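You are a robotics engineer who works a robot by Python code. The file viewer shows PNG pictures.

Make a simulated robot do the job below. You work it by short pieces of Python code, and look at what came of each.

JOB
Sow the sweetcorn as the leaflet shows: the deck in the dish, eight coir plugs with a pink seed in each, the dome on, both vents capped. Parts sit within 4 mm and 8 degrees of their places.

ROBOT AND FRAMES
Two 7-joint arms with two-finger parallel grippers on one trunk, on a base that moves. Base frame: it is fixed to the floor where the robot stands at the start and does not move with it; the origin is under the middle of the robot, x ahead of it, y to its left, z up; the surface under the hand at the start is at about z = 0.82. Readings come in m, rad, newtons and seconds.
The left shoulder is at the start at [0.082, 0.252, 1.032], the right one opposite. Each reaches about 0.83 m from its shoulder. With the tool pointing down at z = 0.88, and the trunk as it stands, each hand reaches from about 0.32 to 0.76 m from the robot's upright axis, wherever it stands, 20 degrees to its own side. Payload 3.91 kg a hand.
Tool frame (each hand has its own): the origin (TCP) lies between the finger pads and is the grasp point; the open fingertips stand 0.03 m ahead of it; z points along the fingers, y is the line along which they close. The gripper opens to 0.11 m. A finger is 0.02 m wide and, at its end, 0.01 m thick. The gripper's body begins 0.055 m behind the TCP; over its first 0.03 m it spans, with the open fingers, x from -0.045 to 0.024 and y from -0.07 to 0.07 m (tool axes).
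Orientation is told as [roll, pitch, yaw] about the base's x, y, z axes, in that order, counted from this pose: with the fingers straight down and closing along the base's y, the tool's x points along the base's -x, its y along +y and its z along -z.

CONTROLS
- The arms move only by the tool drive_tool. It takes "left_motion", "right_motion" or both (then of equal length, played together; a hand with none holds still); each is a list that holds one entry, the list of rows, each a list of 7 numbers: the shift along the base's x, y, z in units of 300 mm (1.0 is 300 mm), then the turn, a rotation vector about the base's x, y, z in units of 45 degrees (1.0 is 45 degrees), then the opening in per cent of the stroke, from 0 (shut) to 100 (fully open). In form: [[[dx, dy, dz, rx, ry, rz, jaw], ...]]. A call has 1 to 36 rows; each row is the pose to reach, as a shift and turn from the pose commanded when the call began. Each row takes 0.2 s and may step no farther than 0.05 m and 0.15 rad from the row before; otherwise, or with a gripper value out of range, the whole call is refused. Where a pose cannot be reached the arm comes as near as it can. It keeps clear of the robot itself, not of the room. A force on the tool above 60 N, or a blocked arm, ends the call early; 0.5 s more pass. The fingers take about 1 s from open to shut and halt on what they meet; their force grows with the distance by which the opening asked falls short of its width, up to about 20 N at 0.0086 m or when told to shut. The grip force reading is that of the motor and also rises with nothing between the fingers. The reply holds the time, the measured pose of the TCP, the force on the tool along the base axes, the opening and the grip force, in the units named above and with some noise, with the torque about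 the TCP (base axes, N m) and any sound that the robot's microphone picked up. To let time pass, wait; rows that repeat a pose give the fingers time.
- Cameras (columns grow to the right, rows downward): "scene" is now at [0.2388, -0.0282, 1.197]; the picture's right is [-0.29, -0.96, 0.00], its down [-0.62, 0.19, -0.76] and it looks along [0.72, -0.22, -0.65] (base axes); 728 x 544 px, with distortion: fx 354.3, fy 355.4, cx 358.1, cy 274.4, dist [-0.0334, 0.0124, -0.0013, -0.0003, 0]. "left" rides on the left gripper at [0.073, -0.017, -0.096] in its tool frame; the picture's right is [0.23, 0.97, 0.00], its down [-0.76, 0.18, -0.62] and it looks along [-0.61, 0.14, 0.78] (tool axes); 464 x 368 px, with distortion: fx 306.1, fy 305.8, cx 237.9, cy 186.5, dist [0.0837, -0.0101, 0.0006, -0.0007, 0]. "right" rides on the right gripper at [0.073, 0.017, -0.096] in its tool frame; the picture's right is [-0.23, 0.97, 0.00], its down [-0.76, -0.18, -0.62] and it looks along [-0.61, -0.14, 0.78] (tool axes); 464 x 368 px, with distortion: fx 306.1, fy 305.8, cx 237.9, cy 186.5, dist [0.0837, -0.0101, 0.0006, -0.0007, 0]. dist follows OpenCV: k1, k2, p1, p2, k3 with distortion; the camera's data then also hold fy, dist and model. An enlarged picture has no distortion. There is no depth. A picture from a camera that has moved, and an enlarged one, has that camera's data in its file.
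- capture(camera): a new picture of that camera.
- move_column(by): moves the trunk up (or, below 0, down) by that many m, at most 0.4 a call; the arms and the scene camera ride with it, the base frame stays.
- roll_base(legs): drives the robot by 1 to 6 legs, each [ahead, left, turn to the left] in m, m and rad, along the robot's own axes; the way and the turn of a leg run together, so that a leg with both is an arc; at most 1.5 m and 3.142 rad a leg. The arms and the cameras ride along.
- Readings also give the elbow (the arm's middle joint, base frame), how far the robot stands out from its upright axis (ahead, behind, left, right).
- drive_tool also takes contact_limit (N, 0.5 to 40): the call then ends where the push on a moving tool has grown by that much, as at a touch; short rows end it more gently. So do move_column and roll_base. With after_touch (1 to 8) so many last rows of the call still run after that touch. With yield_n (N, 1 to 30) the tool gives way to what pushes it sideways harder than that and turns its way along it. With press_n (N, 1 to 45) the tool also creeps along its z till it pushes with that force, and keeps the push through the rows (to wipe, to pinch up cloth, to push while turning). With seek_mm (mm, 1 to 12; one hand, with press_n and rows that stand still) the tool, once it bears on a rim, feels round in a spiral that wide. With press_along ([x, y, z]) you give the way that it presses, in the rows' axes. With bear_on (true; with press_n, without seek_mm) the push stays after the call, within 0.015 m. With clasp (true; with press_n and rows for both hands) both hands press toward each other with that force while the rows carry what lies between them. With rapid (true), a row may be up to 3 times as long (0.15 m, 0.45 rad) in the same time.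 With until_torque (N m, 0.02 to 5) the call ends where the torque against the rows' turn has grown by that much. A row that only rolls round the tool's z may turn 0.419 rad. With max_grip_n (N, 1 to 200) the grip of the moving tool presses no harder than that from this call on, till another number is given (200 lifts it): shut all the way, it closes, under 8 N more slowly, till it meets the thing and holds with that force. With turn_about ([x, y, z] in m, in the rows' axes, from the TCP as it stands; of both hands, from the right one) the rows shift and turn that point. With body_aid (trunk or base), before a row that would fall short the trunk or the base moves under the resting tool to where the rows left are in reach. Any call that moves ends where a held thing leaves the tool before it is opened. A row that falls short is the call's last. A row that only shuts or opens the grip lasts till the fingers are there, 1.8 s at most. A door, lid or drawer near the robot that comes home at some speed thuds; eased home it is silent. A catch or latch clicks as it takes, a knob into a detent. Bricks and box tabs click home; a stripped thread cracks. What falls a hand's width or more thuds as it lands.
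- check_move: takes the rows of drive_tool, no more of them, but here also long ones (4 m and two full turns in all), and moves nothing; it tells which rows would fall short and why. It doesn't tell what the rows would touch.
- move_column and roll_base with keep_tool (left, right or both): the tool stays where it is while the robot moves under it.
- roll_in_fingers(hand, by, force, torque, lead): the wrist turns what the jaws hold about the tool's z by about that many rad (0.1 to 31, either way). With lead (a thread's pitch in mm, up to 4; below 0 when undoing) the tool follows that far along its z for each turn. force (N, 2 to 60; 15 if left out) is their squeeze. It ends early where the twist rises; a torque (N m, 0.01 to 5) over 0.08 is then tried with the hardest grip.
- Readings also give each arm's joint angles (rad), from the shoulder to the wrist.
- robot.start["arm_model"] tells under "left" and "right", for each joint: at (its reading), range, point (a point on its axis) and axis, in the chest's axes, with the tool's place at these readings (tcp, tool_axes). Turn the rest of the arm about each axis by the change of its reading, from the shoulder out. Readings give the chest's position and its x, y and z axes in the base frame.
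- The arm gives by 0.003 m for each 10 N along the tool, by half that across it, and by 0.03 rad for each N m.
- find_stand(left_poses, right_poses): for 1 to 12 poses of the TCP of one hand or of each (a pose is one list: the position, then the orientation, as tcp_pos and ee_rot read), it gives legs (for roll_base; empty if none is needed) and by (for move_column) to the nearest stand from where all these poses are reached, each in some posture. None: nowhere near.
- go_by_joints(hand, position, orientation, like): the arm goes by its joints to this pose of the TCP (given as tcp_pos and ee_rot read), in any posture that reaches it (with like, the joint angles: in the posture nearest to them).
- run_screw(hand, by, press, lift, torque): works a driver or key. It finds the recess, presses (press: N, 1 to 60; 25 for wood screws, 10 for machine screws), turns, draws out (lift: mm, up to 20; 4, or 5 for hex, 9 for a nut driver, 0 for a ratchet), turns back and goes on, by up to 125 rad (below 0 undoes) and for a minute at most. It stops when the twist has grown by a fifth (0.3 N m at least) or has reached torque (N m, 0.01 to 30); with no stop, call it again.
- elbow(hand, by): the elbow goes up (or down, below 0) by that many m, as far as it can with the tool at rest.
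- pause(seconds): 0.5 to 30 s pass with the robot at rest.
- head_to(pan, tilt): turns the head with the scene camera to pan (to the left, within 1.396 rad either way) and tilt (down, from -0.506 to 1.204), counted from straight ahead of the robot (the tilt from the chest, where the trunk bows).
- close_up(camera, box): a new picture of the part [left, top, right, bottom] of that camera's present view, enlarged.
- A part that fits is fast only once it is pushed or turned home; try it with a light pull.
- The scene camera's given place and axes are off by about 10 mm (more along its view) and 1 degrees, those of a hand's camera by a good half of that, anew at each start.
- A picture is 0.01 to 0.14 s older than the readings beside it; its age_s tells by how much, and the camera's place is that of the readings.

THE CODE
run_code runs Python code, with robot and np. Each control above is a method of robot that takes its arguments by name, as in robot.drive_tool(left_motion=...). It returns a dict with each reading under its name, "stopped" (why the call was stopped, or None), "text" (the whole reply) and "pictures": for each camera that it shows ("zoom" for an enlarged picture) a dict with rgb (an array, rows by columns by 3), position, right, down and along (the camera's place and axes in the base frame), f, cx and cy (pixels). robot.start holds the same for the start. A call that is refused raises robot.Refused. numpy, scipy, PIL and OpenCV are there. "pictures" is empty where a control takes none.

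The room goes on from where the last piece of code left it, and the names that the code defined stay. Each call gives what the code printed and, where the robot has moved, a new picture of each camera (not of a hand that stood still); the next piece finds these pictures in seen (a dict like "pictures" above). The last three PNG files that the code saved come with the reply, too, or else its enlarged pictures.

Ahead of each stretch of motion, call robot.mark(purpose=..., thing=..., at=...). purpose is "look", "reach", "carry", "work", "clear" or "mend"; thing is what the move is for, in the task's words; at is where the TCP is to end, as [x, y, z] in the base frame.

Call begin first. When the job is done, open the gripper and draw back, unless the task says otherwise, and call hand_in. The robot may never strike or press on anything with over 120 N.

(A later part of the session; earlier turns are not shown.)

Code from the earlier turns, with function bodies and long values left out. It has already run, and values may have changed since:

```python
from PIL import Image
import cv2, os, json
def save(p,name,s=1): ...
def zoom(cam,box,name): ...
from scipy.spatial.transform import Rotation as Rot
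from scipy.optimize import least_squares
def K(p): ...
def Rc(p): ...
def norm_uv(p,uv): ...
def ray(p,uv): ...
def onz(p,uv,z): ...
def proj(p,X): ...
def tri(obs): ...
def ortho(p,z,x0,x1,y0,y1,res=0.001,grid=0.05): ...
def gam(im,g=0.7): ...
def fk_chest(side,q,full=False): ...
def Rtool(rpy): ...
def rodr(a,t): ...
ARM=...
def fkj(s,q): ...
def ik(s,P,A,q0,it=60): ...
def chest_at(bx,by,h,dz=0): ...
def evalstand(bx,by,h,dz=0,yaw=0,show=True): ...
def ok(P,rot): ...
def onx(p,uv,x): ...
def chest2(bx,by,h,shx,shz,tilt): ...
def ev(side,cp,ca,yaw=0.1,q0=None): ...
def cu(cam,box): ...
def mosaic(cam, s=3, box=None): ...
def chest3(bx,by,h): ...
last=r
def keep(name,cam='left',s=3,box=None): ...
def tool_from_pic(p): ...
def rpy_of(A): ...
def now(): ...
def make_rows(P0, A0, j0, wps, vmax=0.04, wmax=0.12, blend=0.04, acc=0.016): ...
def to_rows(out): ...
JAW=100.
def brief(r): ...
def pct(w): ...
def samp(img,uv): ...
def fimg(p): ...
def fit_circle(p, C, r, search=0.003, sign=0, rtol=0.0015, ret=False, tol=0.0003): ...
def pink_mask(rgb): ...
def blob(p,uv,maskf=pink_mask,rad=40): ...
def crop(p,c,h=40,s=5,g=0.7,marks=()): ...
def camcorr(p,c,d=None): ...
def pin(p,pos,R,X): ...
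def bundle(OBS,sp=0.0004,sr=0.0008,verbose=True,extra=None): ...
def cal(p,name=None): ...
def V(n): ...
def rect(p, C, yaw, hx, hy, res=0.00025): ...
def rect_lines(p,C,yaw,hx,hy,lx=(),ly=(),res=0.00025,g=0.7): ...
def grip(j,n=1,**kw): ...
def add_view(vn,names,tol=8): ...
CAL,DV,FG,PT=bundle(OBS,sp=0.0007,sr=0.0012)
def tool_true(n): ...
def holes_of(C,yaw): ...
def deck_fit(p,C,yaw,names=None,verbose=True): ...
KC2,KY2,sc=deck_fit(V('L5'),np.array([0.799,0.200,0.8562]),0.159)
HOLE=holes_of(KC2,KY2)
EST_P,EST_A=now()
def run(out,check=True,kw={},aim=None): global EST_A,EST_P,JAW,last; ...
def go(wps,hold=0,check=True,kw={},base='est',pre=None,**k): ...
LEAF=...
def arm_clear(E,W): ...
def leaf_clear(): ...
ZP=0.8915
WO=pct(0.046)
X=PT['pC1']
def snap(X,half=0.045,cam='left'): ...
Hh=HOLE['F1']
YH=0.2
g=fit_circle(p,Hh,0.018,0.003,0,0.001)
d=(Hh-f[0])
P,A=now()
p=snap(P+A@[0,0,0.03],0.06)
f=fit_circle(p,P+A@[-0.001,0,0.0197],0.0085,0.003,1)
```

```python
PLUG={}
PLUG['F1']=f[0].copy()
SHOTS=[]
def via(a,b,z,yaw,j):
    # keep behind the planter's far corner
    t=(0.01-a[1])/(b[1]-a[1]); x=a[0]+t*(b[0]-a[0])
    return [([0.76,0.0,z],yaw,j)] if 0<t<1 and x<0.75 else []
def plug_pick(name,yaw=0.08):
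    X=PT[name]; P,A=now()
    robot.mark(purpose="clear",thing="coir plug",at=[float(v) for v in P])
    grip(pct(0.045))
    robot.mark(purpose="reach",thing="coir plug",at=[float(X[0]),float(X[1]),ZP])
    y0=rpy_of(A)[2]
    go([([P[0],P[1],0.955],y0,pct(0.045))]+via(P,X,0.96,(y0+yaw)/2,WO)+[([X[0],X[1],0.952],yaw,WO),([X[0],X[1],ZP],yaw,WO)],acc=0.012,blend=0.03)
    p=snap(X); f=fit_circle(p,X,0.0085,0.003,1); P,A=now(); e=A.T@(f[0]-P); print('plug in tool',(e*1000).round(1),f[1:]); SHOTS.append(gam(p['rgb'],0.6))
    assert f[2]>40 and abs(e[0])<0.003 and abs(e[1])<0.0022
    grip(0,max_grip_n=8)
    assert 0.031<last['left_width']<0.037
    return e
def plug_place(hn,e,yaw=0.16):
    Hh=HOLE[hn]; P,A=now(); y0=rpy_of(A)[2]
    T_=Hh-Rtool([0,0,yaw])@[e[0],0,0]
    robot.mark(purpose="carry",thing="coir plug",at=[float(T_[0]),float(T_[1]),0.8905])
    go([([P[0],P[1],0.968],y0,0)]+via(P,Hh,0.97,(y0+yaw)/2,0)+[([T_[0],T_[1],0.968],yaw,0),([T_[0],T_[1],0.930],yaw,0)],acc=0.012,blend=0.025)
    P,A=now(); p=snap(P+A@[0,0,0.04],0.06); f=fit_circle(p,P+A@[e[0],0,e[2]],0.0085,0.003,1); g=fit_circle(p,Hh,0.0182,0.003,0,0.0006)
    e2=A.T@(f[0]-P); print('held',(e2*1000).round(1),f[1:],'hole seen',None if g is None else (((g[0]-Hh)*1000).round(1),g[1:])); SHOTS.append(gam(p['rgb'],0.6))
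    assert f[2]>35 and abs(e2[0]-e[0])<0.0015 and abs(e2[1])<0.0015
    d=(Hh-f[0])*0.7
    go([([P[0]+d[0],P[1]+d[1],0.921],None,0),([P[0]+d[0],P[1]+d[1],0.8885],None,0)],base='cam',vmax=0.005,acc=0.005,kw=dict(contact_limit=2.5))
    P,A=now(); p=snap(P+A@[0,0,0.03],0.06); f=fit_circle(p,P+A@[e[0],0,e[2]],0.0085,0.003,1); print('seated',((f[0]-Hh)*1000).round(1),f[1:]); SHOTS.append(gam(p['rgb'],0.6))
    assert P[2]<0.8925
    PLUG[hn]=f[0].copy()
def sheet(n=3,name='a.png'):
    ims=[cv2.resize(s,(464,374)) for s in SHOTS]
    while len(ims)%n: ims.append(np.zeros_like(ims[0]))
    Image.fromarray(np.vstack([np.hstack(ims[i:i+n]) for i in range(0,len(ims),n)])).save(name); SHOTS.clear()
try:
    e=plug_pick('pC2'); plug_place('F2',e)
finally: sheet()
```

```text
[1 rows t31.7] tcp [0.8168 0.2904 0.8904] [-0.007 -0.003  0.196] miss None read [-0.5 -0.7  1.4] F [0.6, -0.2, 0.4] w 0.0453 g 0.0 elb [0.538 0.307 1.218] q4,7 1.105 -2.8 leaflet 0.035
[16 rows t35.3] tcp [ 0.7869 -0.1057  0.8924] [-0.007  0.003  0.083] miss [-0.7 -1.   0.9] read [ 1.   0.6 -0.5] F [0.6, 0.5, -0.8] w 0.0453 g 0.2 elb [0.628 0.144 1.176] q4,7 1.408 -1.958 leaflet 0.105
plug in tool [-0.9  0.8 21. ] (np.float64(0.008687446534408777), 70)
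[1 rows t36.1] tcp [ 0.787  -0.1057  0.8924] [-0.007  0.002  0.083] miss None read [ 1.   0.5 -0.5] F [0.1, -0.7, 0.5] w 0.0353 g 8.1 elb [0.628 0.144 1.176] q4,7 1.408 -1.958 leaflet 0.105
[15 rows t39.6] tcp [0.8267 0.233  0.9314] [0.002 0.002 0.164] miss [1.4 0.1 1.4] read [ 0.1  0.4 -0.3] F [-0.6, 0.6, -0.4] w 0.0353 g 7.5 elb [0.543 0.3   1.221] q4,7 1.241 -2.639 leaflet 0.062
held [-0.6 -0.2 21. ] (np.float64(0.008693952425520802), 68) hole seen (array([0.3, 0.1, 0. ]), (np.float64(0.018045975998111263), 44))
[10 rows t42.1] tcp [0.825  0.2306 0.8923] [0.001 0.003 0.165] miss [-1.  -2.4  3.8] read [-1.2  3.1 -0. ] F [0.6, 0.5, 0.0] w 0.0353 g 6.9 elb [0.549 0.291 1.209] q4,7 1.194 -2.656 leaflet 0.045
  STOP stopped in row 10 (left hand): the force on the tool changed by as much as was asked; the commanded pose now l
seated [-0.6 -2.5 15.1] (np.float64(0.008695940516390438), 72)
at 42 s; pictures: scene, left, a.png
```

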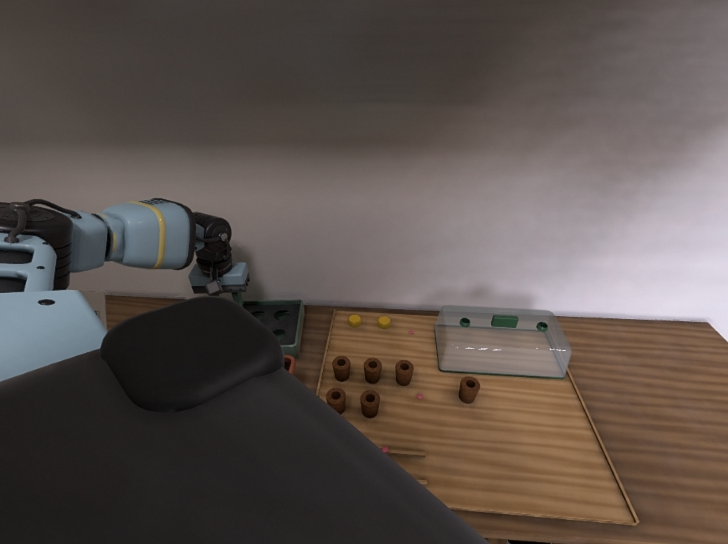

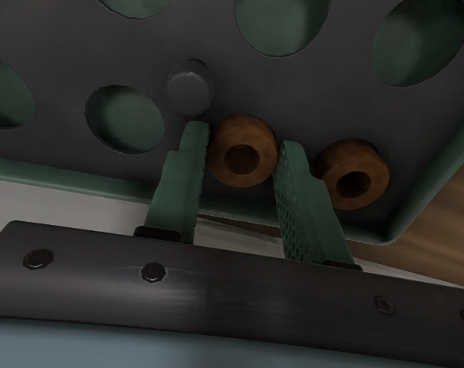

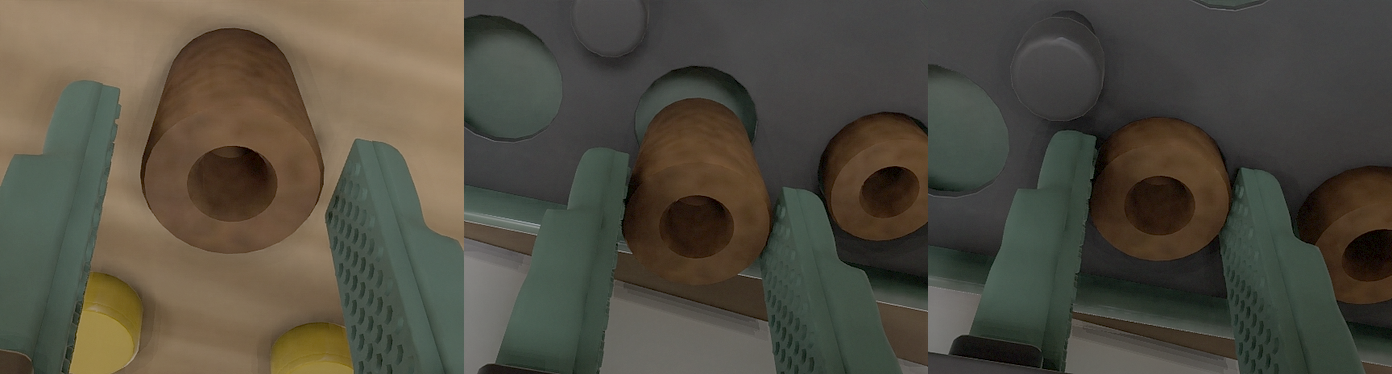

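```python
keep('L7',box=[0,0,464,275]); p=V('L7')
C_,y_,s_=deck_fit(p,KC2,KY2,['F3','F4','N1','N2','N3']); print(C_-KC2,y_-KY2,s_)
Hs=holes_of(C_,y_)
for k in ('F1','F2'):
    f=fit_circle(p,np.r_[HOLE[k][:2],0.8707],0.0085,0.004,1); print(k,((f[0]-Hs[k])*1000).round(1),f[1:])
print(last['left_joint angles'],last['chest position'],last['robot x, y, heading'])
Cq=np.array(last['chest position']); Aq=np.array(last['chest axes']).T
print(Cq+Aq@fkj('left',last['left_joint angles'])[0],last['left_tcp_pos'],now()[0])
```

```text
F3 [ 1.2 -2.1] r0.0183 69 | F4 [ 0.6 -1.5] r0.0171 33 | N1 [ 0.6 -1.1] r0.0183 43 | N2 [ 0.6 -1.5] r0.0183 39 | [ 0.0008 -0.0016  0.    ] -0.001385243906201733 1.0034779786008026
F1 [ 0.6  0.9 14.5] (np.float64(0.008719041359764047), 72)
F2 [-1.  -0.6 14.5] (np.float64(0.008731439374045375), 72)
[1.309, 1.464, -1.555, 1.194, -1.442, 1.129, -2.656] [0.1498, -0.1324, 1.2448] [0.1489, -0.133, -0.624]
[0.824  0.2343 0.8923] [0.8238, 0.2337, 0.8923] [0.825  0.2306 0.8923]
at 42 s; pictures: 292_zoom.png, 293_zoom.png, 294_zoom.png
```

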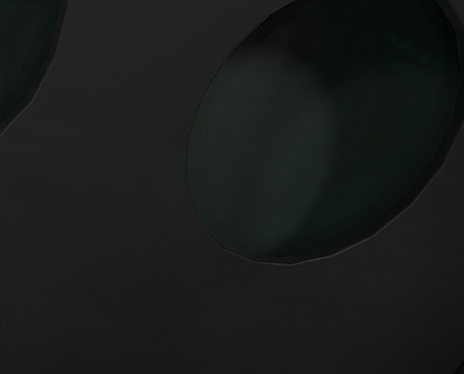

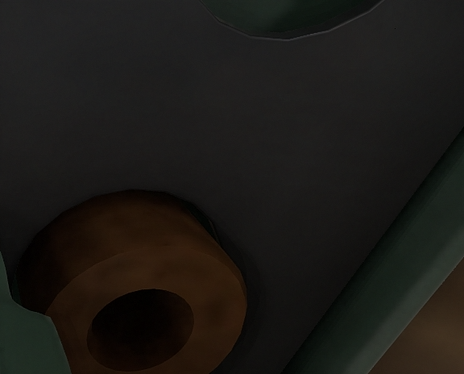

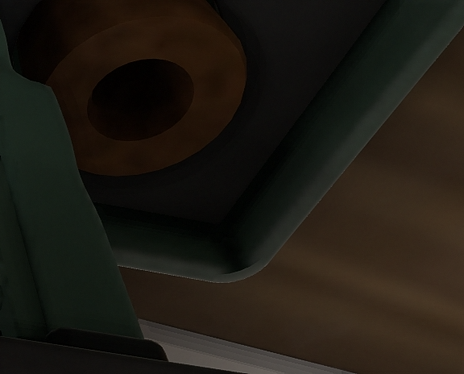

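```python
def meas():
    P,A=now(); P2=np.array(last['left_tcp_pos']); A2=Rtool(last['left_ee_rot'])
    return (P+P2)/2, Rot.from_rotvec(0.5*Rot.from_matrix(A2@A.T).as_rotvec()).as_matrix()@A
EST_P,EST_A=meas()
def run(out,check=True,kw={},aim=None):
    global last,JAW,EST_P,EST_A
    rows=to_rows(out)
    if check:
        c=robot.check_move(left_motion=rows)['text']
        if 'every row is in reach' not in c: print('CHECK:',c); raise RuntimeError('not in reach')
    last=robot.drive_tool(left_motion=rows,**kw); JAW=out[-1][6]
    P,A=meas(); pP=EST_P+out[-1][:3]; pA=Rot.from_rotvec(out[-1][3:6]).as_matrix()@EST_A
    if last['stopped']:
        pP[2]=P[2]
        if np.linalg.norm(pP-P)>0.004: pP,pA=P,A
    e=P-pP; ea=Rot.from_matrix(A@pA.T).as_rotvec()
    if np.abs(out[-1][:6]).max()>0: EST_P=pP+0.3*e; EST_A=Rot.from_rotvec(0.3*ea).as_matrix()@pA
    r=last
    print('[%d rows t%.1f]'%(len(out),r['clock']),'tcp',P.round(4),rpy_of(A).round(3),'miss',None if aim is None else ((P-aim)*1000).round(1),'rd-cam',((r['left_tcp_pos']-P)*2000).round(1),'F',r['left_ft_force'],'w',r['left_width'],'g',r['left_grip_force'],'q4,7',r['left_joint angles'][3],r['left_joint angles'][6],'leaflet %.3f'%leaf_clear())
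    if r['stopped']: print('  STOP',r['stopped'][:90])
    known=('clock','left_','right_','trunk travel','robot x','stands out','chest ','head pan','stopped','left joints allow')
    for ln in r['text'].split('\n'):
        if ln and not ln.startswith(known): print('  >>',ln)
    return last
def plug_place(hn,e,yaw=0.16):
    Hh=HOLE[hn]; P,A=EST_P.copy(),EST_A.copy(); y0=rpy_of(A)[2]
    T_=Hh-Rtool([0,0,yaw])@[e[0],0,0]
    robot.mark(purpose="carry",thing="coir plug",at=[float(T_[0]),float(T_[1]),0.8905])
    go([([P[0],P[1],0.968],y0,0)]+via(P,Hh,0.97,(y0+yaw)/2,0)+[([T_[0],T_[1],0.968],yaw,0),([T_[0],T_[1],0.930],yaw,0)],acc=0.012,blend=0.025)
    assert leaf_clear()>0.035
    P,A=now(); p=snap(P+A@[0,0,0.04],0.06); f=fit_circle(p,P+A@[e[0],0,e[2]],0.0085,0.003,1); g=fit_circle(p,Hh,0.0182,0.0035,0,0.0005)
    e2=A.T@(f[0]-P); print('held',(e2*1000).round(1),f[1:],'hole seen',None if g is None else (((g[0]-Hh)*1000).round(1),g[1:])); SHOTS.append(gam(p['rgb'],0.6))
    assert f[2]>35 and abs(e2[0]-e[0])<0.0015 and abs(e2[1])<0.0015
    d=(g[0]-f[0])*0.8 if (g is not None and g[2]>=30) else (Hh-f[0]-(EST_P-P))*0.6
    print('shift',(d[:2]*1000).round(1)); P=EST_P.copy()
    go([([P[0]+d[0],P[1]+d[1],0.921],None,0),([P[0]+d[0],P[1]+d[1],0.8875+e[2]-0.0197],None,0)],vmax=0.005,acc=0.005,kw=dict(contact_limit=2.5))
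    P,A=now(); p=snap(P+A@[0,0,0.03],0.06); f=fit_circle(p,P+A@[e[0],0,e[2]],0.0085,0.003,1); X=f[0]+EST_P-P; print('seated',((X-Hh)*1000).round(1),f[1:]); SHOTS.append(gam(p['rgb'],0.6))
    assert X[2]<0.8735
    PLUG[hn]=X.copy()
PLUG['F2']=HOLE['F2']+[-0.001,-0.0006,0.0145]
try:
    e=plug_pick('pB1'); plug_place('F3',e)
    e=plug_pick('pB2'); plug_place('F4',e,0.12)
finally: sheet()
```

```text
[1 rows t42.8] tcp [0.8244 0.2321 0.8922] [0.002 0.001 0.165] miss None rd-cam [-1.2  3.  -0.1] F [-0.9, 1.3, -0.3] w 0.0454 g 0.0 q4,7 1.194 -2.656 leaflet 0.045
[14 rows t46.0] tcp [ 0.7107 -0.045   0.8916] [-0.003 -0.004  0.082] miss [-0.4  0.6  0.1] rd-cam [-0.3 -0.1 -0.6] F [0.6, 0.4, -0.6] w 0.0454 g 0.0 q4,7 1.82 -1.789 leaflet 0.044
plug in tool [-0.1  0.6 20.5] (np.float64(0.008681679152108185), 71)
[1 rows t46.7] tcp [ 0.7115 -0.0459  0.8918] [-0.003 -0.004  0.073] miss None rd-cam [-0.4  2.4  0.4] F [0.3, -0.1, 0.2] w 0.0353 g 5.1 q4,7 1.819 -1.798 leaflet 0.047
[12 rows t49.5] tcp [0.8365 0.1782 0.931 ] [-0.006  0.003  0.156] miss [1.3 2.  1. ] rd-cam [0.4 1.6 1.2] F [-0.8, 0.3, -0.4] w 0.0352 g 7.7 q4,7 1.281 -2.527 leaflet 0.061
held [ 0.6 -0.1 20.5] (np.float64(0.008680406905849761), 71) hole seen (array([-0.2, -0. ,  0. ]), (np.float64(0.01810903398360744), 43))
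shift [-0.5 -0.7]
[10 rows t52.2] tcp [0.8349 0.1767 0.8916] [-0.007  0.003  0.156] miss [-0.3  0.6  3.4] rd-cam [-1.6  1.4 -1.1] F [-0.4, 0.2, -0.3] w 0.0352 g 7.6 q4,7 1.23 -2.541 leaflet 0.051
  STOP stopped in row 10 (left hand): the force on the tool changed by as much as was asked; the 
seated [-0.9 -0.3 15. ] (np.float64(0.008702641703360988), 72)
[1 rows t52.7] tcp [0.8341 0.1763 0.891 ] [-0.005  0.003  0.155] miss None rd-cam [-0.   0.3 -0.5] F [0.3, -0.4, -0.4] w 0.0452 g 0.1 q4,7 1.23 -2.539 leaflet 0.051
[14 rows t56.0] tcp [ 0.713  -0.1086  0.8914] [ 0.001 -0.004  0.082] miss [-0.1 -1.3 -0.1] rd-cam [1.  0.6 0.1] F [0.1, 0.3, -1.2] w 0.0452 g 0.0 q4,7 1.735 -1.719 leaflet 0.068
plug in tool [ 0.3  0.9 19.8] (np.float64(0.008650605085980546), 70)
[1 rows t56.7] tcp [ 0.713  -0.1087  0.8914] [ 0.001 -0.004  0.082] miss None rd-cam [1.  0.5 0. ] F [-0.5, 0.6, 0.6] w 0.0355 g 4.8 q4,7 1.735 -1.719 leaflet 0.068
[13 rows t59.8] tcp [0.8451 0.119  0.929 ] [-0.002 -0.004  0.122] miss [ 0.3 -0.4 -1. ] rd-cam [-0.5 -1.   0.9] F [-0.6, 0.8, -1.0] w 0.0348 g 7.4 q4,7 1.3 -2.438 leaflet 0.054
held [ 0.2 -0.2 19.8] (np.float64(0.008654554279504336), 72) hole seen (array([ 0.2, -0.4,  0. ]), (np.float64(0.01805561481798082), 41))
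shift [-0.3 -0.2]
[10 rows t62.4] tcp [0.8443 0.1196 0.892 ] [-0.001 -0.004  0.121] miss [-0.3  0.6  4.4] rd-cam [-0.4 -0.5  0. ] F [-0.2, -0.7, 0.4] w 0.0348 g 7.8 q4,7 1.241 -2.457 leaflet 0.044
  STOP stopped in row 10 (left hand): the force on the tool changed by as much as was asked; the 
seated [-0.2 -0.4 16. ] (np.float64(0.008659469822379551), 72)
at 62 s; pictures: scene, left, a.png
```

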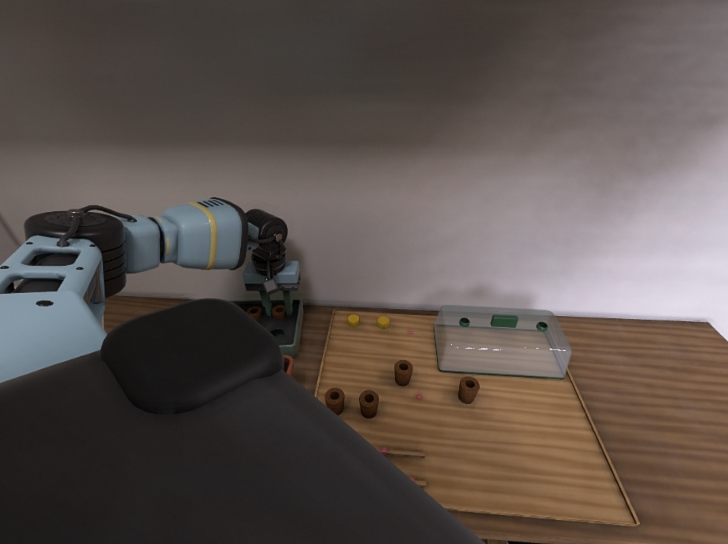

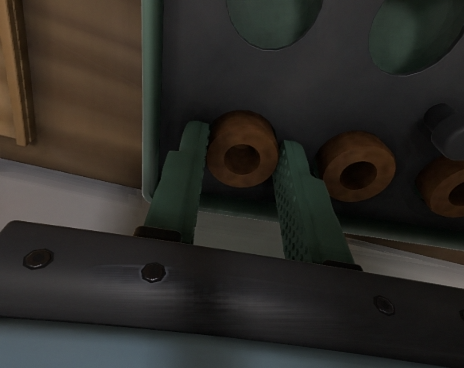

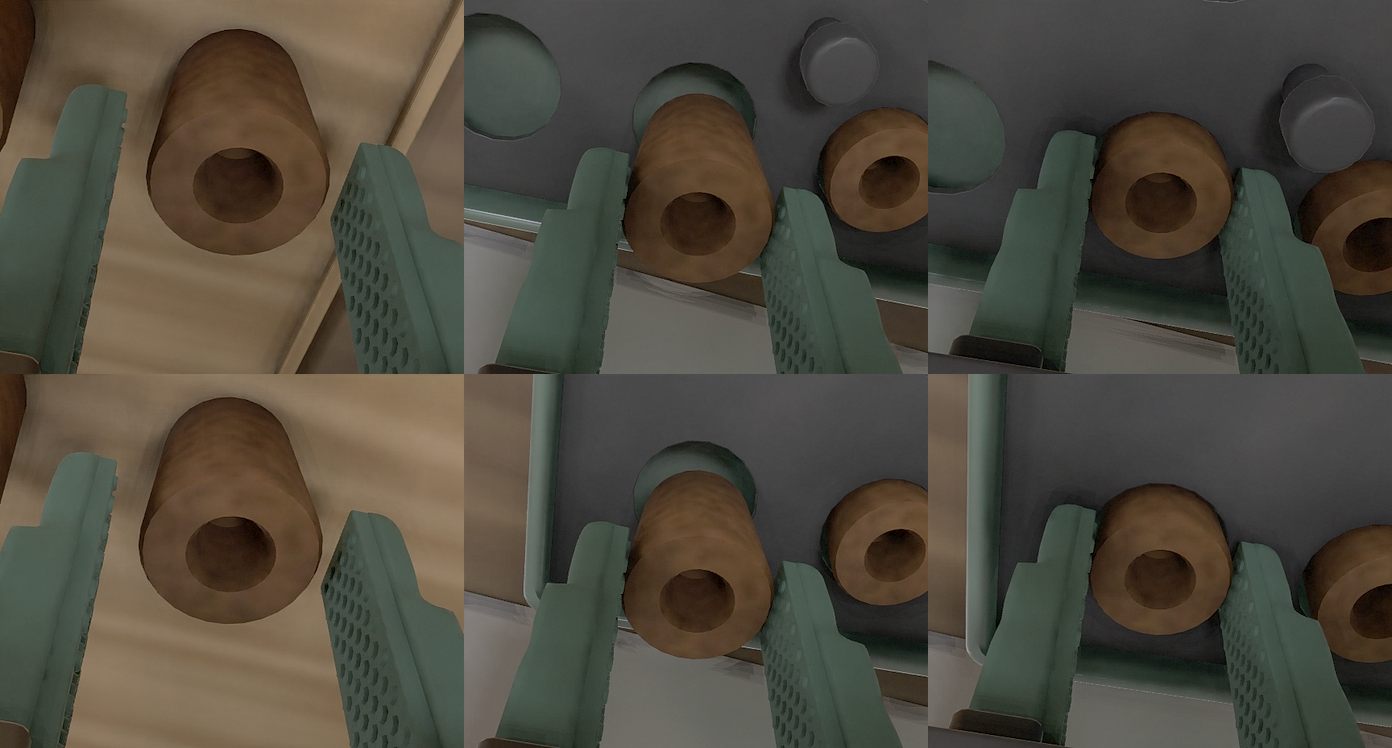

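```python
def shoulder():
    return np.array(last['chest position'])+np.array(last['chest axes']).T@ARM['left']['p'][1]
def sw_frame(S,W):
    u=(W-S)/np.linalg.norm(W-S); h=np.cross([0,0,1],u); h/=np.linalg.norm(h); return u,h,np.cross(u,h)
def swivel(S,E,W):
    u,h,v=sw_frame(S,W); return np.arctan2((E-S)@v,(E-S)@h)
def elbow_at(S,W,sw):
    u,h,v=sw_frame(S,W); d=np.linalg.norm(W-S); a=(0.335**2-0.31**2+d*d)/(2*d); r_=np.sqrt(max(0.335**2-a*a,0)); return S+a*u+r_*(np.cos(sw)*h+np.sin(sw)*v)
S=shoulder(); up=np.array([0,0,0.19])
for t_,e_ in [((0.588,-0.3727,0.8977),(0.6105,-0.0831,1.1877)),((0.7994,0.1985,0.9496),(0.5293,0.3144,1.2305)),((0.80,0.20,0.8972),(0.5427,0.3032,1.2218)),((0.785,-0.043,0.891),(0.616,0.188,1.196)),((0.8167,0.29,0.89),(0.538,0.307,1.218)),((0.787,-0.1057,0.892),(0.628,0.144,1.176)),((0.825,0.2306,0.8923),(0.549,0.291,1.209)),(last['left_tcp_pos'],last['left_elbow'])]:
    print(np.round(t_,3),round(swivel(S,np.array(e_),np.array(t_)+up),2))
for n,X in [('N1',np.r_[HOLE['N1'][:2],0.891]),('N2',np.r_[HOLE['N2'][:2],0.891]),('N3',np.r_[HOLE['N3'][:2],0.891]),('N4',np.r_[HOLE['N4'][:2],0.891]),('pA1',[0.637,-0.048,0.891]),('sB1',[0.562,-0.05,0.862]),('sA1',[0.518,-0.052,0.862])]:
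    W=np.array(X)+up; print(n,[(sw,round(arm_clear(elbow_at(S,W,sw),W),3)) for sw in (0.1,0.25,0.4,0.55,0.7)],elbow_at(S,W,0.3))
```

```text
[ 0.588 -0.373  0.898] 0.17
[0.799 0.198 0.95 ] 0.24
[0.8   0.2   0.897] 0.37
[ 0.785 -0.043  0.891] 0.22
[0.817 0.29  0.89 ] 0.46
[ 0.787 -0.106  0.892] 0.11
[0.825 0.231 0.892] 0.36
[0.844 0.119 0.892] 0.19
N1 [(0.1, np.float64(-0.017)), (0.25, np.float64(-0.006)), (0.4, np.float64(0.004)), (0.55, np.float64(0.014)), (0.7, np.float64(0.023))] [0.4801 0.3482 1.2087]
N2 [(0.1, np.float64(-0.003)), (0.25, np.float64(0.009)), (0.4, np.float64(0.022)), (0.55, np.float64(0.034)), (0.7, np.float64(0.046))] [0.5042 0.3331 1.2107]
N3 [(0.1, np.float64(0.026)), (0.25, np.float64(0.039)), (0.4, np.float64(0.052)), (0.55, np.float64(0.066)), (0.7, np.float64(0.079))] [0.5321 0.3117 1.2117]
N4 [(0.1, np.float64(0.038)), (0.25, np.float64(0.057)), (0.4, np.float64(0.078)), (0.55, np.float64(0.102)), (0.7, np.float64(0.118))] [0.5612 0.2834 1.2118]
pA1 [(0.1, np.float64(0.037)), (0.25, np.float64(0.069)), (0.4, np.float64(0.105)), (0.55, np.float64(0.142)), (0.7, np.float64(0.18))] [0.6034 0.2268 1.2205]
sB1 [(0.1, np.float64(0.025)), (0.25, np.float64(0.053)), (0.4, np.float64(0.09)), (0.55, np.float64(0.129)), (0.7, np.float64(0.169))] [0.6052 0.2199 1.1982]
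sA1 [(0.1, np.float64(0.025)), (0.25, np.float64(0.056)), (0.4, np.float64(0.094)), (0.55, np.float64(0.135)), (0.7, np.float64(0.177))] [0.611  0.2077 1.1935]
at 62 s; pictures: none, as the robot has not moved
```

```python
def ik_sw(P,A,sw,q0=None,cp=None,ca=None):
    cp=np.array(last['chest position']) if cp is None else cp; ca=np.array(last['chest axes']).T if ca is None else ca
    q0=np.array(last['left_joint angles']) if q0 is None else q0
    def f(q):
        p,a,pts,J=fkj('left',q); W=cp+pts@ca.T
        return np.r_[cp+ca@p-P,0.3*cv2.Rodrigues(ca@a@A.T)[0].ravel(),0.1*(swivel(W[1],W[3],W[5])-sw)]
    s=least_squares(f,q0); q=s.x; W=cp+fkj('left',q)[2]@ca.T; rg=ARM['left']['rng']; mg=np.minimum(q-rg[:,0],rg[:,1]-q)
    return q,np.linalg.norm(s.fun),mg,W
for sw in (0.7,0.9,1.1,1.3):
    print('swivel',sw)
    for n,X,yw in [('N1',np.r_[HOLE['N1'][:2],0.891],0.16),('N2',np.r_[HOLE['N2'][:2],0.891],0.16),('F1',np.r_[HOLE['F1'][:2],0.903],0.2),('F4',np.r_[HOLE['F4'][:2],0.891],0.12),('pX',[0.69,-0.29,0.891],0.08),('pA1',[0.637,-0.048,0.891],0.08),('sA1',[0.518,-0.052,0.862],0),('sA3',[0.52,-0.19,0.862],0)]:
        q,e,mg,W=ik_sw(np.array(X),Rtool([0,0,yw]),sw); print(' ',n,'e%.4f'%e,q.round(2),'mg %.2f j%d'%(mg.min(),mg.argmin()+1),'elb',W[3].round(2),'clear %.3f'%arm_clear(W[3],W[5]))
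```

```text
swivel 0.7
  N1 e0.0000 [ 0.45  1.74 -0.97  1.46 -1.26  0.87 -2.68] mg 0.32 j7 elb [0.52 0.32 1.27] clear 0.023
  N2 e0.0000 [-0.06  1.76 -0.45  1.53 -1.3   0.86 -2.52] mg 0.48 j7 elb [0.54 0.3  1.28] clear 0.046
  F1 e0.0000 [ 2.58  1.42 -3.08  1.14 -1.1   0.98 -2.83] mg -0.51 j3 elb [0.55 0.29 1.25] clear 0.057
  F4 e0.0000 [ 2.09  1.16 -2.58  1.24 -1.15  0.93 -2.53] mg -0.01 j3 elb [0.61 0.22 1.25] clear 0.115
  pX e0.0000 [ 1.95  0.36 -2.36  1.36 -1.21  0.9  -1.62] mg 0.20 j3 elb [ 0.63 -0.05  1.26] clear 0.317
  pA1 e0.0000 [ 2.27  0.97 -2.74  2.09 -1.73  0.78 -1.41] mg -0.17 j3 elb [0.62 0.17 1.3 ] clear 0.180
  sA1 e0.0000 [ 2.07  0.87 -2.7   2.37 -2.21  0.84 -0.87] mg -0.13 j3 elb [0.64 0.13 1.27] clear 0.177
  sA3 e0.0000 [ 2.01  0.44 -2.49  2.1  -1.86  0.76 -0.84] mg 0.07 j3 elb [ 0.64 -0.02  1.28] clear 0.297
swivel 0.9
  N1 e0.0000 [ 0.    1.83 -0.68  1.46 -1.06  0.75 -2.76] mg 0.24 j7 elb [0.53 0.3  1.3 ] clear 0.033
  N2 e0.0000 [-0.28  1.88 -0.38  1.53 -1.11  0.72 -2.59] mg 0.41 j7 elb [0.56 0.28 1.3 ] clear 0.059
  F1 e0.0000 [-0.57  1.83 -0.1   1.14 -0.89  0.89 -2.91] mg 0.09 j7 elb [0.57 0.27 1.27] clear 0.069
  F4 e0.0000 [ 2.19  1.06 -2.84  1.24 -0.94  0.83 -2.6 ] mg -0.27 j3 elb [0.62 0.19 1.28] clear 0.143
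  pX e0.0000 [ 2.03  0.26 -2.55  1.36 -1.    0.78 -1.7 ] mg 0.02 j3 elb [ 0.62 -0.07  1.29] clear 0.348
  pA1 e0.0000 [ 2.35  0.81 -2.91  2.09 -1.66  0.6  -1.38] mg -0.35 j3 elb [0.63 0.13 1.34] clear 0.230
  sA1 e0.0000 [ 2.16  0.71 -2.85  2.37 -2.27  0.69 -0.7 ] mg -0.29 j3 elb [0.64 0.08 1.3 ] clear 0.232
  sA3 e0.0000 [ 2.11  0.3  -2.64  2.1  -1.83  0.59 -0.76] mg -0.07 j3 elb [ 0.62 -0.06  1.31] clear 0.346
swivel 1.1
  N1 e0.0000 [-0.25  1.93 -0.6   1.46 -0.82  0.63 -2.89] mg 0.11 j7 elb [0.55 0.28 1.32] clear 0.041
  N2 e0.0000 [-0.42  2.   -0.4   1.53 -0.87  0.6  -2.72] mg 0.28 j7 elb [0.57 0.25 1.32] clear 0.071
  F1 e0.0000 [ 2.52  1.21 -3.36  1.14 -0.65  0.81 -3.02] mg -0.79 j3 elb [0.58 0.25 1.29] clear 0.078
  F4 e0.0000 [ 2.23  0.95 -3.04  1.24 -0.7   0.74 -2.72] mg -0.47 j3 elb [0.63 0.17 1.29] clear 0.168
  pX e0.0000 [ 2.09  0.16 -2.72  1.36 -0.76  0.68 -1.83] mg -0.15 j3 elb [ 0.6  -0.1   1.31] clear 0.380
  pA1 e0.0000 [ 2.39  0.65 -3.05  2.09 -1.59  0.43 -1.36] mg -0.48 j3 elb [0.62 0.08 1.36] clear 0.262
  sA1 e0.0000 [ 2.21  0.53 -2.97  2.37 -2.4   0.55 -0.47] mg -0.41 j3 elb [0.64 0.03 1.33] clear 0.280
  sA3 e0.0000 [ 2.18  0.15 -2.76  2.1  -1.82  0.42 -0.67] mg -0.20 j3 elb [ 0.59 -0.09  1.34] clear 0.393
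swivel 1.3
  N1 e0.0000 [-0.43  2.04 -0.59  1.46 -0.51  0.55 -3.08] mg -0.08 j7 elb [0.57 0.25 1.33] clear 0.049
  N2 e0.0000 [-0.54  2.12 -0.45  1.53 -0.55  0.51 -2.93] mg 0.08 j7 elb [0.59 0.22 1.34] clear 0.080
  F1 e0.0000 [ 2.45  1.11 -3.47  1.14 -0.39  0.75 -3.15] mg -0.90 j3 elb [0.59 0.23 1.3 ] clear 0.087
  F4 e0.0000 [ 2.24  0.84 -3.21  1.24 -0.42  0.67 -2.88] mg -0.64 j3 elb [0.63 0.14 1.3 ] clear 0.181
  pX e0.0000 [ 2.13  0.04 -2.88  1.36 -0.47  0.61 -2.  ] mg -0.32 j3 elb [ 0.58 -0.12  1.32] clear 0.411
  pA1 e0.0000 [ 2.39  0.48 -3.16  2.09 -1.48  0.25 -1.38] mg -0.60 j3 elb [0.62 0.03 1.38] clear 0.279
  sA1 e0.0000 [ 2.23  0.36 -3.07  2.37 -2.63  0.44 -0.15] mg -0.51 j3 elb [ 0.62 -0.02  1.34] clear 0.300
  sA3 e0.0000 [ 2.24 -0.01 -2.88  2.1  -1.87  0.25 -0.52] mg -0.31 j3 elb [ 0.56 -0.13  1.35] clear 0.430
at 62 s; pictures: none, as the robot has not moved
```

```python
for n in ('N1','N2'):
    A=Rtool([0,0.33,0.16]); X=np.r_[HOLE[n][:2],0.8705]-A@[0,0,0.0215]
    for sw in (0.3,0.45):
        q,e_,mg,W=ik_sw(X,A,sw); print(n,sw,q.round(2),'mg %.2f j%d'%(mg.min(),mg.argmin()+1),'clear %.3f'%arm_clear(W[3],W[5]))
def plug_pick(name,yaw=0.08,pitch=0.0,rel="coir plug"):
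    X=PT[name]; P,A=EST_P.copy(),EST_A.copy(); o=np.array([0,pitch,yaw]); o0=rpy_of(A)
    T_=X-Rtool(o)@[0,0,0.0215 if pitch else 0.020]
    robot.mark(purpose="clear",thing=rel,at=[float(v) for v in P])
    grip(pct(0.045))
    robot.mark(purpose="reach",thing="coir plug",at=[float(v) for v in T_])
    go([([P[0],P[1],0.957],o0,pct(0.045))]+via(P,T_,0.965,(o0+o)/2,WO)+[([T_[0],T_[1],0.955],o,WO),(T_,o,WO)],acc=0.012,blend=0.03)
    p=snap(X); f=fit_circle(p,X,0.0085,0.003,1); P,A=now(); e=A.T@(f[0]-P); print('plug in tool',(e*1000).round(1),f[1:]); SHOTS.append(gam(p['rgb'],0.6))
    assert f[2]>40 and abs(e[0])<0.003 and abs(e[1])<0.0022
    grip(0,max_grip_n=8)
    assert 0.031<last['left_width']<0.037
    return e*[1,0,1],o
def plug_hover(hn,e,o0,yaw=0.16):
    Hh=HOLE[hn]; P=EST_P.copy(); o=np.array([0,o0[1],yaw]); off=Rtool(o)@e; T_=Hh-off
    robot.mark(purpose="carry",thing="coir plug",at=[float(T_[0]),float(T_[1]),float(0.8705-off[2])])
    zc=0.949-off[2]
    go([([P[0],P[1],zc],o0,0)]+via(P,T_,zc+0.003,(o0+o)/2,0)+[([T_[0],T_[1],zc],o,0),([T_[0],T_[1],0.910-off[2]],o,0)],acc=0.012,blend=0.025)
    P,A=now(); p=snap(P+A@e-[0,0,0.02],0.06); f=fit_circle(p,P+A@e,0.0085,0.003,1); g=fit_circle(p,Hh,0.0182,0.0035,0,0.0005)
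    e2=A.T@(f[0]-P); print('held',(e2*1000).round(1),f[1:],'hole seen',None if g is None else (((g[0]-Hh)*1000).round(1),g[1:])); SHOTS.append(gam(p['rgb'],0.6))
    assert f[2]>35 and abs(e2[0]-e[0])<0.0015 and abs(e2[1])<0.0015
    d=(g[0]-f[0])*0.8 if (g is not None and g[2]>=30) else (Hh-f[0]-(EST_P-P))*0.6
    print('shift',(d[:2]*1000).round(1),'elbow',last['left_elbow']); return d,off
def plug_seat(hn,e,d,off):
    Hh=HOLE[hn]; P=EST_P.copy()
    assert leaf_clear()>0.036
    go([([P[0]+d[0],P[1]+d[1],P[2]-0.009],None,0),([P[0]+d[0],P[1]+d[1],0.868-off[2]],None,0)],vmax=0.005,acc=0.005,kw=dict(contact_limit=2.5))
    P,A=now(); p=snap(P+A@e-[0,0,0.01],0.06); f=fit_circle(p,P+A@e,0.0085,0.003,1); X=f[0]+EST_P-P; print('seated',((X-Hh)*1000).round(1),f[1:]); SHOTS.append(gam(p['rgb'],0.6))
    assert X[2]<0.8735
    PLUG[hn]=X.copy()
try:
    e,o=plug_pick('pA1',0.08,0.33); d,off=plug_hover('N1',e,o)
finally: sheet()
p=cu('scene',[0,150,260,345]); Image.fromarray(gam(p['rgb'])).save('b.png')
```

```text
N1 0.3 [ 0.52  1.45 -0.69  1.06 -1.37  1.48 -2.86] mg 0.14 j7 clear 0.020
N1 0.45 [ 1.18  1.49 -1.48  1.06 -1.24  1.41 -2.88] mg 0.12 j7 clear 0.031
N2 0.3 [ 0.99  1.43 -1.17  1.15 -1.35  1.46 -2.72] mg 0.28 j7 clear 0.035
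N2 0.45 [ 1.56  1.43 -1.87  1.15 -1.22  1.38 -2.74] mg 0.26 j7 clear 0.049
[1 rows t63.0] tcp [0.8444 0.1196 0.892 ] [-0.001 -0.004  0.121] miss None rd-cam [-0.3 -0.4  0. ] F [0.0, 1.1, -0.8] w 0.0454 g 0.0 q4,7 1.241 -2.457 leaflet 0.044
[13 rows t66.1] tcp [ 0.6435 -0.0473  0.8894] [0.001 0.33  0.081] miss [-0.1  0.1 -2.5] rd-cam [-0.4 -0.7 -1.2] F [-0.9, 0.7, -0.3] w 0.0454 g 0.1 q4,7 1.838 -1.864 leaflet 0.040
plug in tool [ 1.1  0.6 19.9] (np.float64(0.008668283114139594), 70)
[1 rows t66.9] tcp [ 0.6433 -0.0475  0.8896] [0.001 0.33  0.081] miss None rd-cam [-0.5 -0.7 -1.2] F [0.1, -0.1, -0.2] w 0.0353 g 6.8 q4,7 1.84 -1.864 leaflet 0.040
[16 rows t70.5] tcp [0.7608 0.2804 0.9282] [0.006 0.333 0.161] miss [-0.7 -0.5 -0.3] rd-cam [-1.1  0.9 -0.8] F [-0.7, -0.6, -0.6] w 0.0349 g 7.5 q4,7 1.127 -2.838 leaflet 0.047
held [ 1.  -0.3 19.9] (np.float64(0.008650567900704384), 72) hole seen (array([-0.1,  0.5,  0. ]), (np.float64(0.018459018382663946), 34))
shift [0.  1.3] elbow [0.5356, 0.3084, 1.22]
at 71 s; pictures: scene, left, a.png, b.png
```

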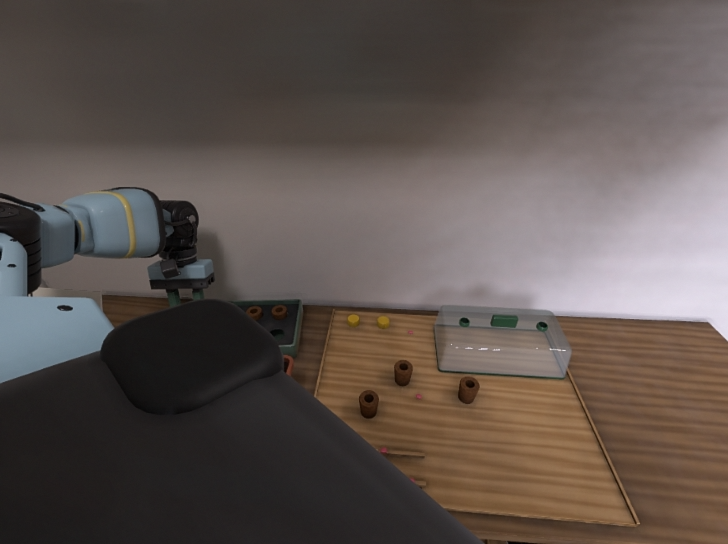

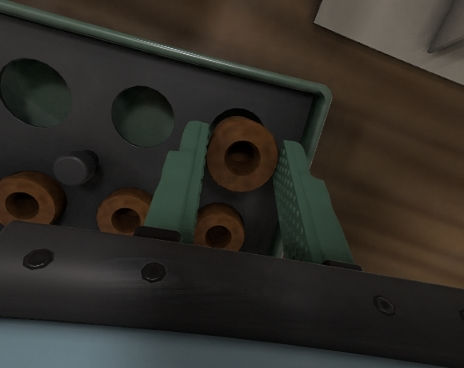

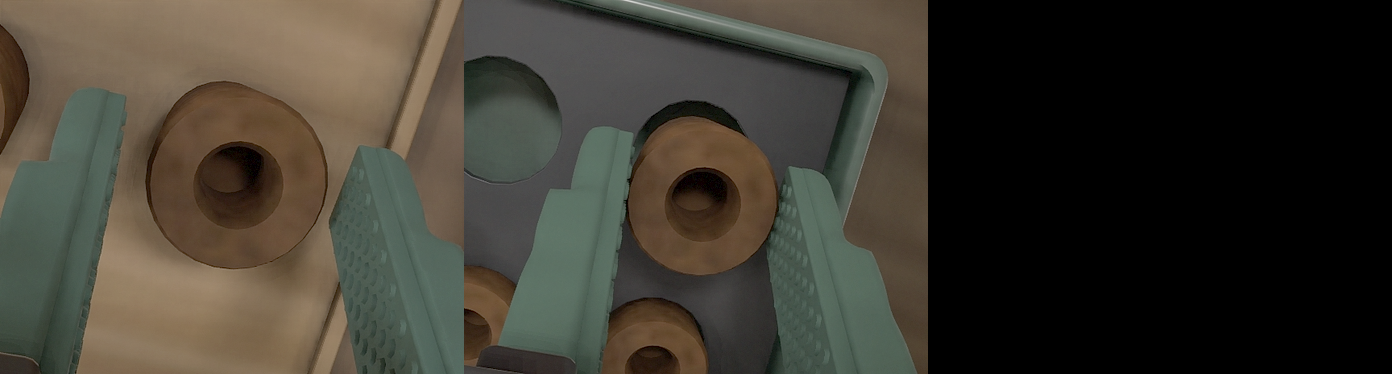

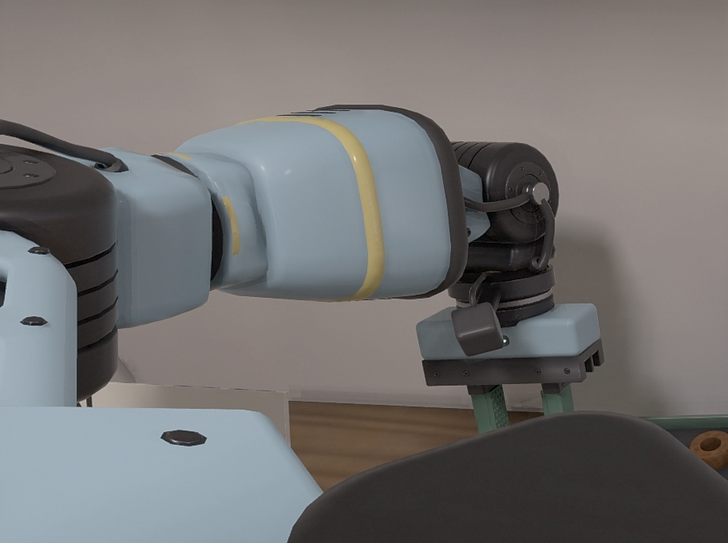

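```python
try:
    plug_seat('N1',e,d,off)
    e,o=plug_pick('pA2',0.08,0.33); d,off=plug_hover('N2',e,o); plug_seat('N2',e,d,off)
finally: sheet(4)
```

```text
[10 rows t73.1] tcp [0.7614 0.2823 0.8905] [0.004 0.331 0.162] miss [0.1 0.2 4. ] rd-cam [ 2.   0.7 -0.1] F [-1.2, 0.6, -0.1] w 0.0349 g 7.5 q4,7 1.051 -2.882 leaflet 0.029
  STOP stopped in row 10 (left hand): the force on the tool changed by as much as was asked; the 
seated [-0.1  1.1 15.9] (np.float64(0.008665805398018535), 72)
[1 rows t73.9] tcp [0.7613 0.2827 0.8908] [-0.002  0.332  0.159] miss None rd-cam [ 1.1  0.8 -0.8] F [-0.4, 0.5, -0.1] w 0.0453 g 0.0 q4,7 1.047 -2.89 leaflet 0.029
[17 rows t77.7] tcp [ 0.6464 -0.1094  0.891 ] [0.001 0.335 0.078] miss [ 0.6 -0.  -0.8] rd-cam [0.8 1.3 0.6] F [0.0, 0.0, -0.3] w 0.0453 g 0.0 q4,7 1.749 -1.785 leaflet 0.059
plug in tool [ 0.7  0.7 20.6] (np.float64(0.008665780645562842), 70)
[1 rows t78.8] tcp [ 0.6462 -0.1088  0.8917] [0.001 0.334 0.077] miss None rd-cam [-1.1  1.1  1.6] F [0.2, 0.0, -0.3] w 0.0353 g 7.6 q4,7 1.751 -1.784 leaflet 0.059
[16 rows t82.4] tcp [0.7705 0.2249 0.9299] [0.003 0.331 0.153] miss [-0.1  0.8  0.6] rd-cam [1.  0.3 0.9] F [-0.9, -0.6, -0.6] w 0.0354 g 8.0 q4,7 1.201 -2.698 leaflet 0.056
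held [ 1.9 -0.3 21. ] (np.float64(0.0086245265137471), 71) hole seen (array([-2.1,  0.7,  0. ]), (np.float64(0.017886279057015415), 31))
shift [-0.2  0.4] elbow [0.5475, 0.295, 1.2106]
[10 rows t85.0] tcp [0.7703 0.2242 0.8923] [-0.003  0.332  0.157] miss [-0.1 -0.5  5. ] rd-cam [-0.7 -1.4  0.1] F [0.4, 0.0, 0.1] w 0.0354 g 7.4 q4,7 1.14 -2.731 leaflet 0.038
  STOP stopped in row 10 (left hand): the force on the tool changed by as much as was asked; the 
seated [-1.4 -0.1 16.9] (np.float64(0.008637993485302432), 72)
at 85 s; pictures: scene, left, a.png
```

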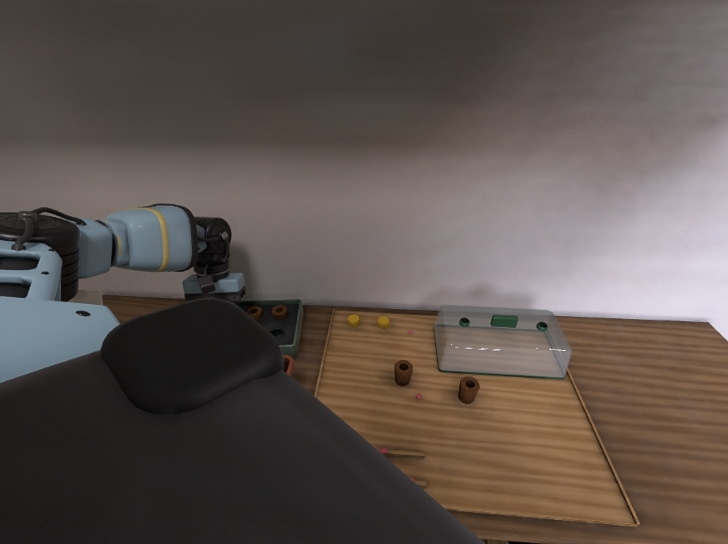

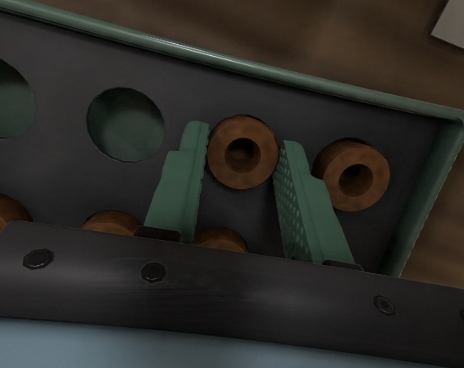

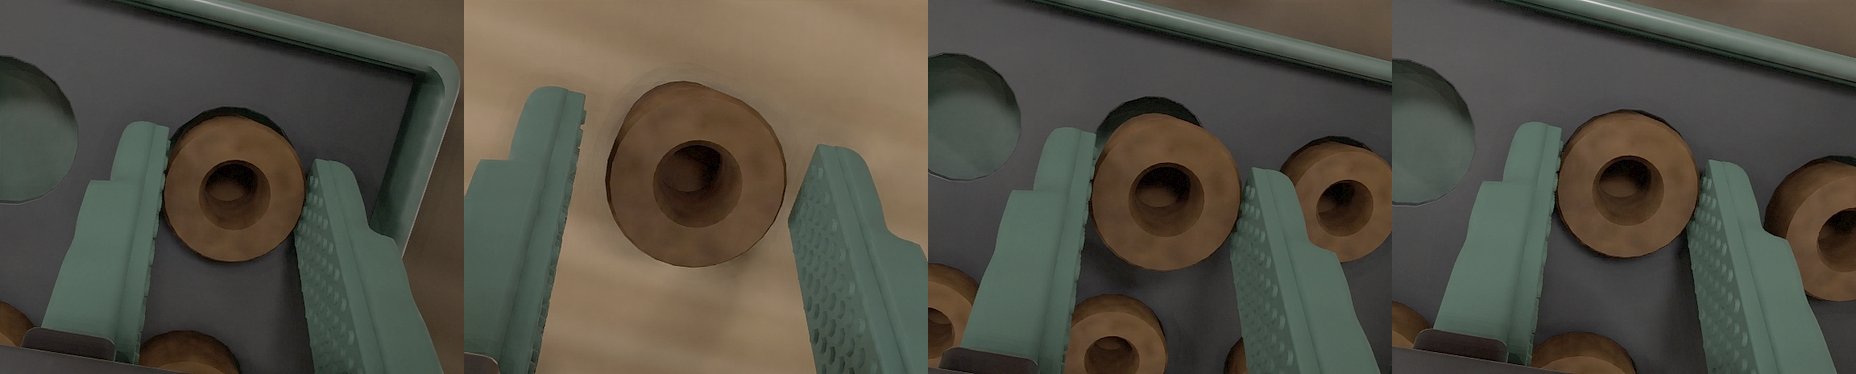

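```python
try:
    e,o=plug_pick('pB3',0.08,0.0); d,off=plug_hover('N3',e,o); plug_seat('N3',e,d,off)
    e,o=plug_pick('pX',0.08,0.0); keep('L8',box=[0,0,464,275]); d,off=plug_hover('N4',e,o); plug_seat('N4',e,d,off)
finally: sheet(3)
```

```text
[1 rows t85.6] tcp [0.7702 0.2247 0.8916] [-0.003  0.332  0.157] miss None rd-cam [1.2 1.  0.2] F [0.1, 0.0, -0.6] w 0.0452 g 0.0 q4,7 1.138 -2.733 leaflet 0.038
[16 rows t89.1] tcp [ 0.7151 -0.1682  0.8899] [-0.003 -0.002  0.077] miss [ 0.1  0.8 -1.6] rd-cam [0.3 0.7 0.9] F [-0.9, 0.1, 0.8] w 0.0452 g 0.0 q4,7 1.614 -1.712 leaflet 0.104
plug in tool [ 1.1 -0.7 18. ] (np.float64(0.00859155295469947), 69)
[1 rows t90.1] tcp [ 0.7151 -0.1681  0.8901] [-0.004 -0.002  0.077] miss None rd-cam [0.3 0.7 0.9] F [-0.1, -0.9, 0.1] w 0.0352 g 7.5 q4,7 1.616 -1.712 leaflet 0.104
[15 rows t93.5] tcp [0.7741 0.1676 0.9279] [-0.003  0.003  0.159] miss [ 0.5  1.4 -0. ] rd-cam [-1.1 -0.7  0.5] F [0.8, -0.6, 0.3] w 0.0349 g 7.4 q4,7 1.604 -2.339 leaflet 0.061
held [ 1.4 -0.4 18. ] (np.float64(0.00855256206172173), 72) hole seen (array([0. , 1.6, 0. ]), (np.float64(0.018217108290265727), 38))
shift [-0.6  0.3] elbow [0.5294, 0.3152, 1.2289]
[10 rows t96.1] tcp [0.7726 0.1666 0.8907] [-0.001  0.004  0.159] miss [-0.7 -0.4  4.7] rd-cam [-1.3  0.8  1. ] F [-0.4, 0.1, 0.4] w 0.0349 g 6.8 q4,7 1.557 -2.342 leaflet 0.046
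  STOP stopped in row 10 (left hand): the force on the tool changed by as much as was asked; the 
seated [-0.9  0.1 16.5] (np.float64(0.008573506136834903), 72)
[1 rows t96.6] tcp [0.7726 0.1665 0.8906] [-0.001  0.004  0.159] miss None rd-cam [-1.3  0.7  1. ] F [0.0, -0.6, 0.2] w 0.045 g 0.0 q4,7 1.557 -2.34 leaflet 0.046
[18 rows t100.7] tcp [ 0.6893 -0.2923  0.8913] [-0.001 -0.004  0.082] miss [-0.3 -1.6 -0.1] rd-cam [ 0.1  1.8 -1.3] F [0.3, -1.0, 0.2] w 0.045 g 0.0 q4,7 1.354 -1.635 leaflet 0.217
plug in tool [ 0.1  0.8 20.6] (np.float64(0.008700741274862664), 52)
[1 rows t101.5] tcp [ 0.6893 -0.2923  0.8911] [-0.001 -0.004  0.082] miss None rd-cam [ 0.1  1.8 -1.3] F [0.2, 1.5, 0.1] w 0.035 g 7.1 q4,7 1.354 -1.634 leaflet 0.217
[16 rows t105.1] tcp [0.7823 0.1098 0.9305] [-0.    -0.004  0.16 ] miss [ 0.4  0.6 -0.1] rd-cam [2.  0.2 0.8] F [-0.4, 0.4, 0.5] w 0.035 g 7.3 q4,7 1.621 -2.211 leaflet 0.066
held [ 0.  -0.1 20.6] (np.float64(0.0087029538967964), 72) hole seen (array([-0.9, -0.5,  0. ]), (np.float64(0.018396216954350494), 38))
shift [-0.4 -0.8] elbow [0.5508, 0.2955, 1.2088]
[10 rows t107.8] tcp [0.7813 0.1086 0.8921] [ 0.    -0.002  0.159] miss [-0.3  0.1  3.5] rd-cam [-0.3  0.1 -0.5] F [0.6, 0.7, -0.3] w 0.035 g 7.1 q4,7 1.573 -2.211 leaflet 0.051
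  STOP stopped in row 10 (left hand): the force on the tool changed by as much as was asked; the 
seated [-0.1 -0.7 15.3] (np.float64(0.00870513857771776), 72)
at 108 s; pictures: scene, left, a.png
```

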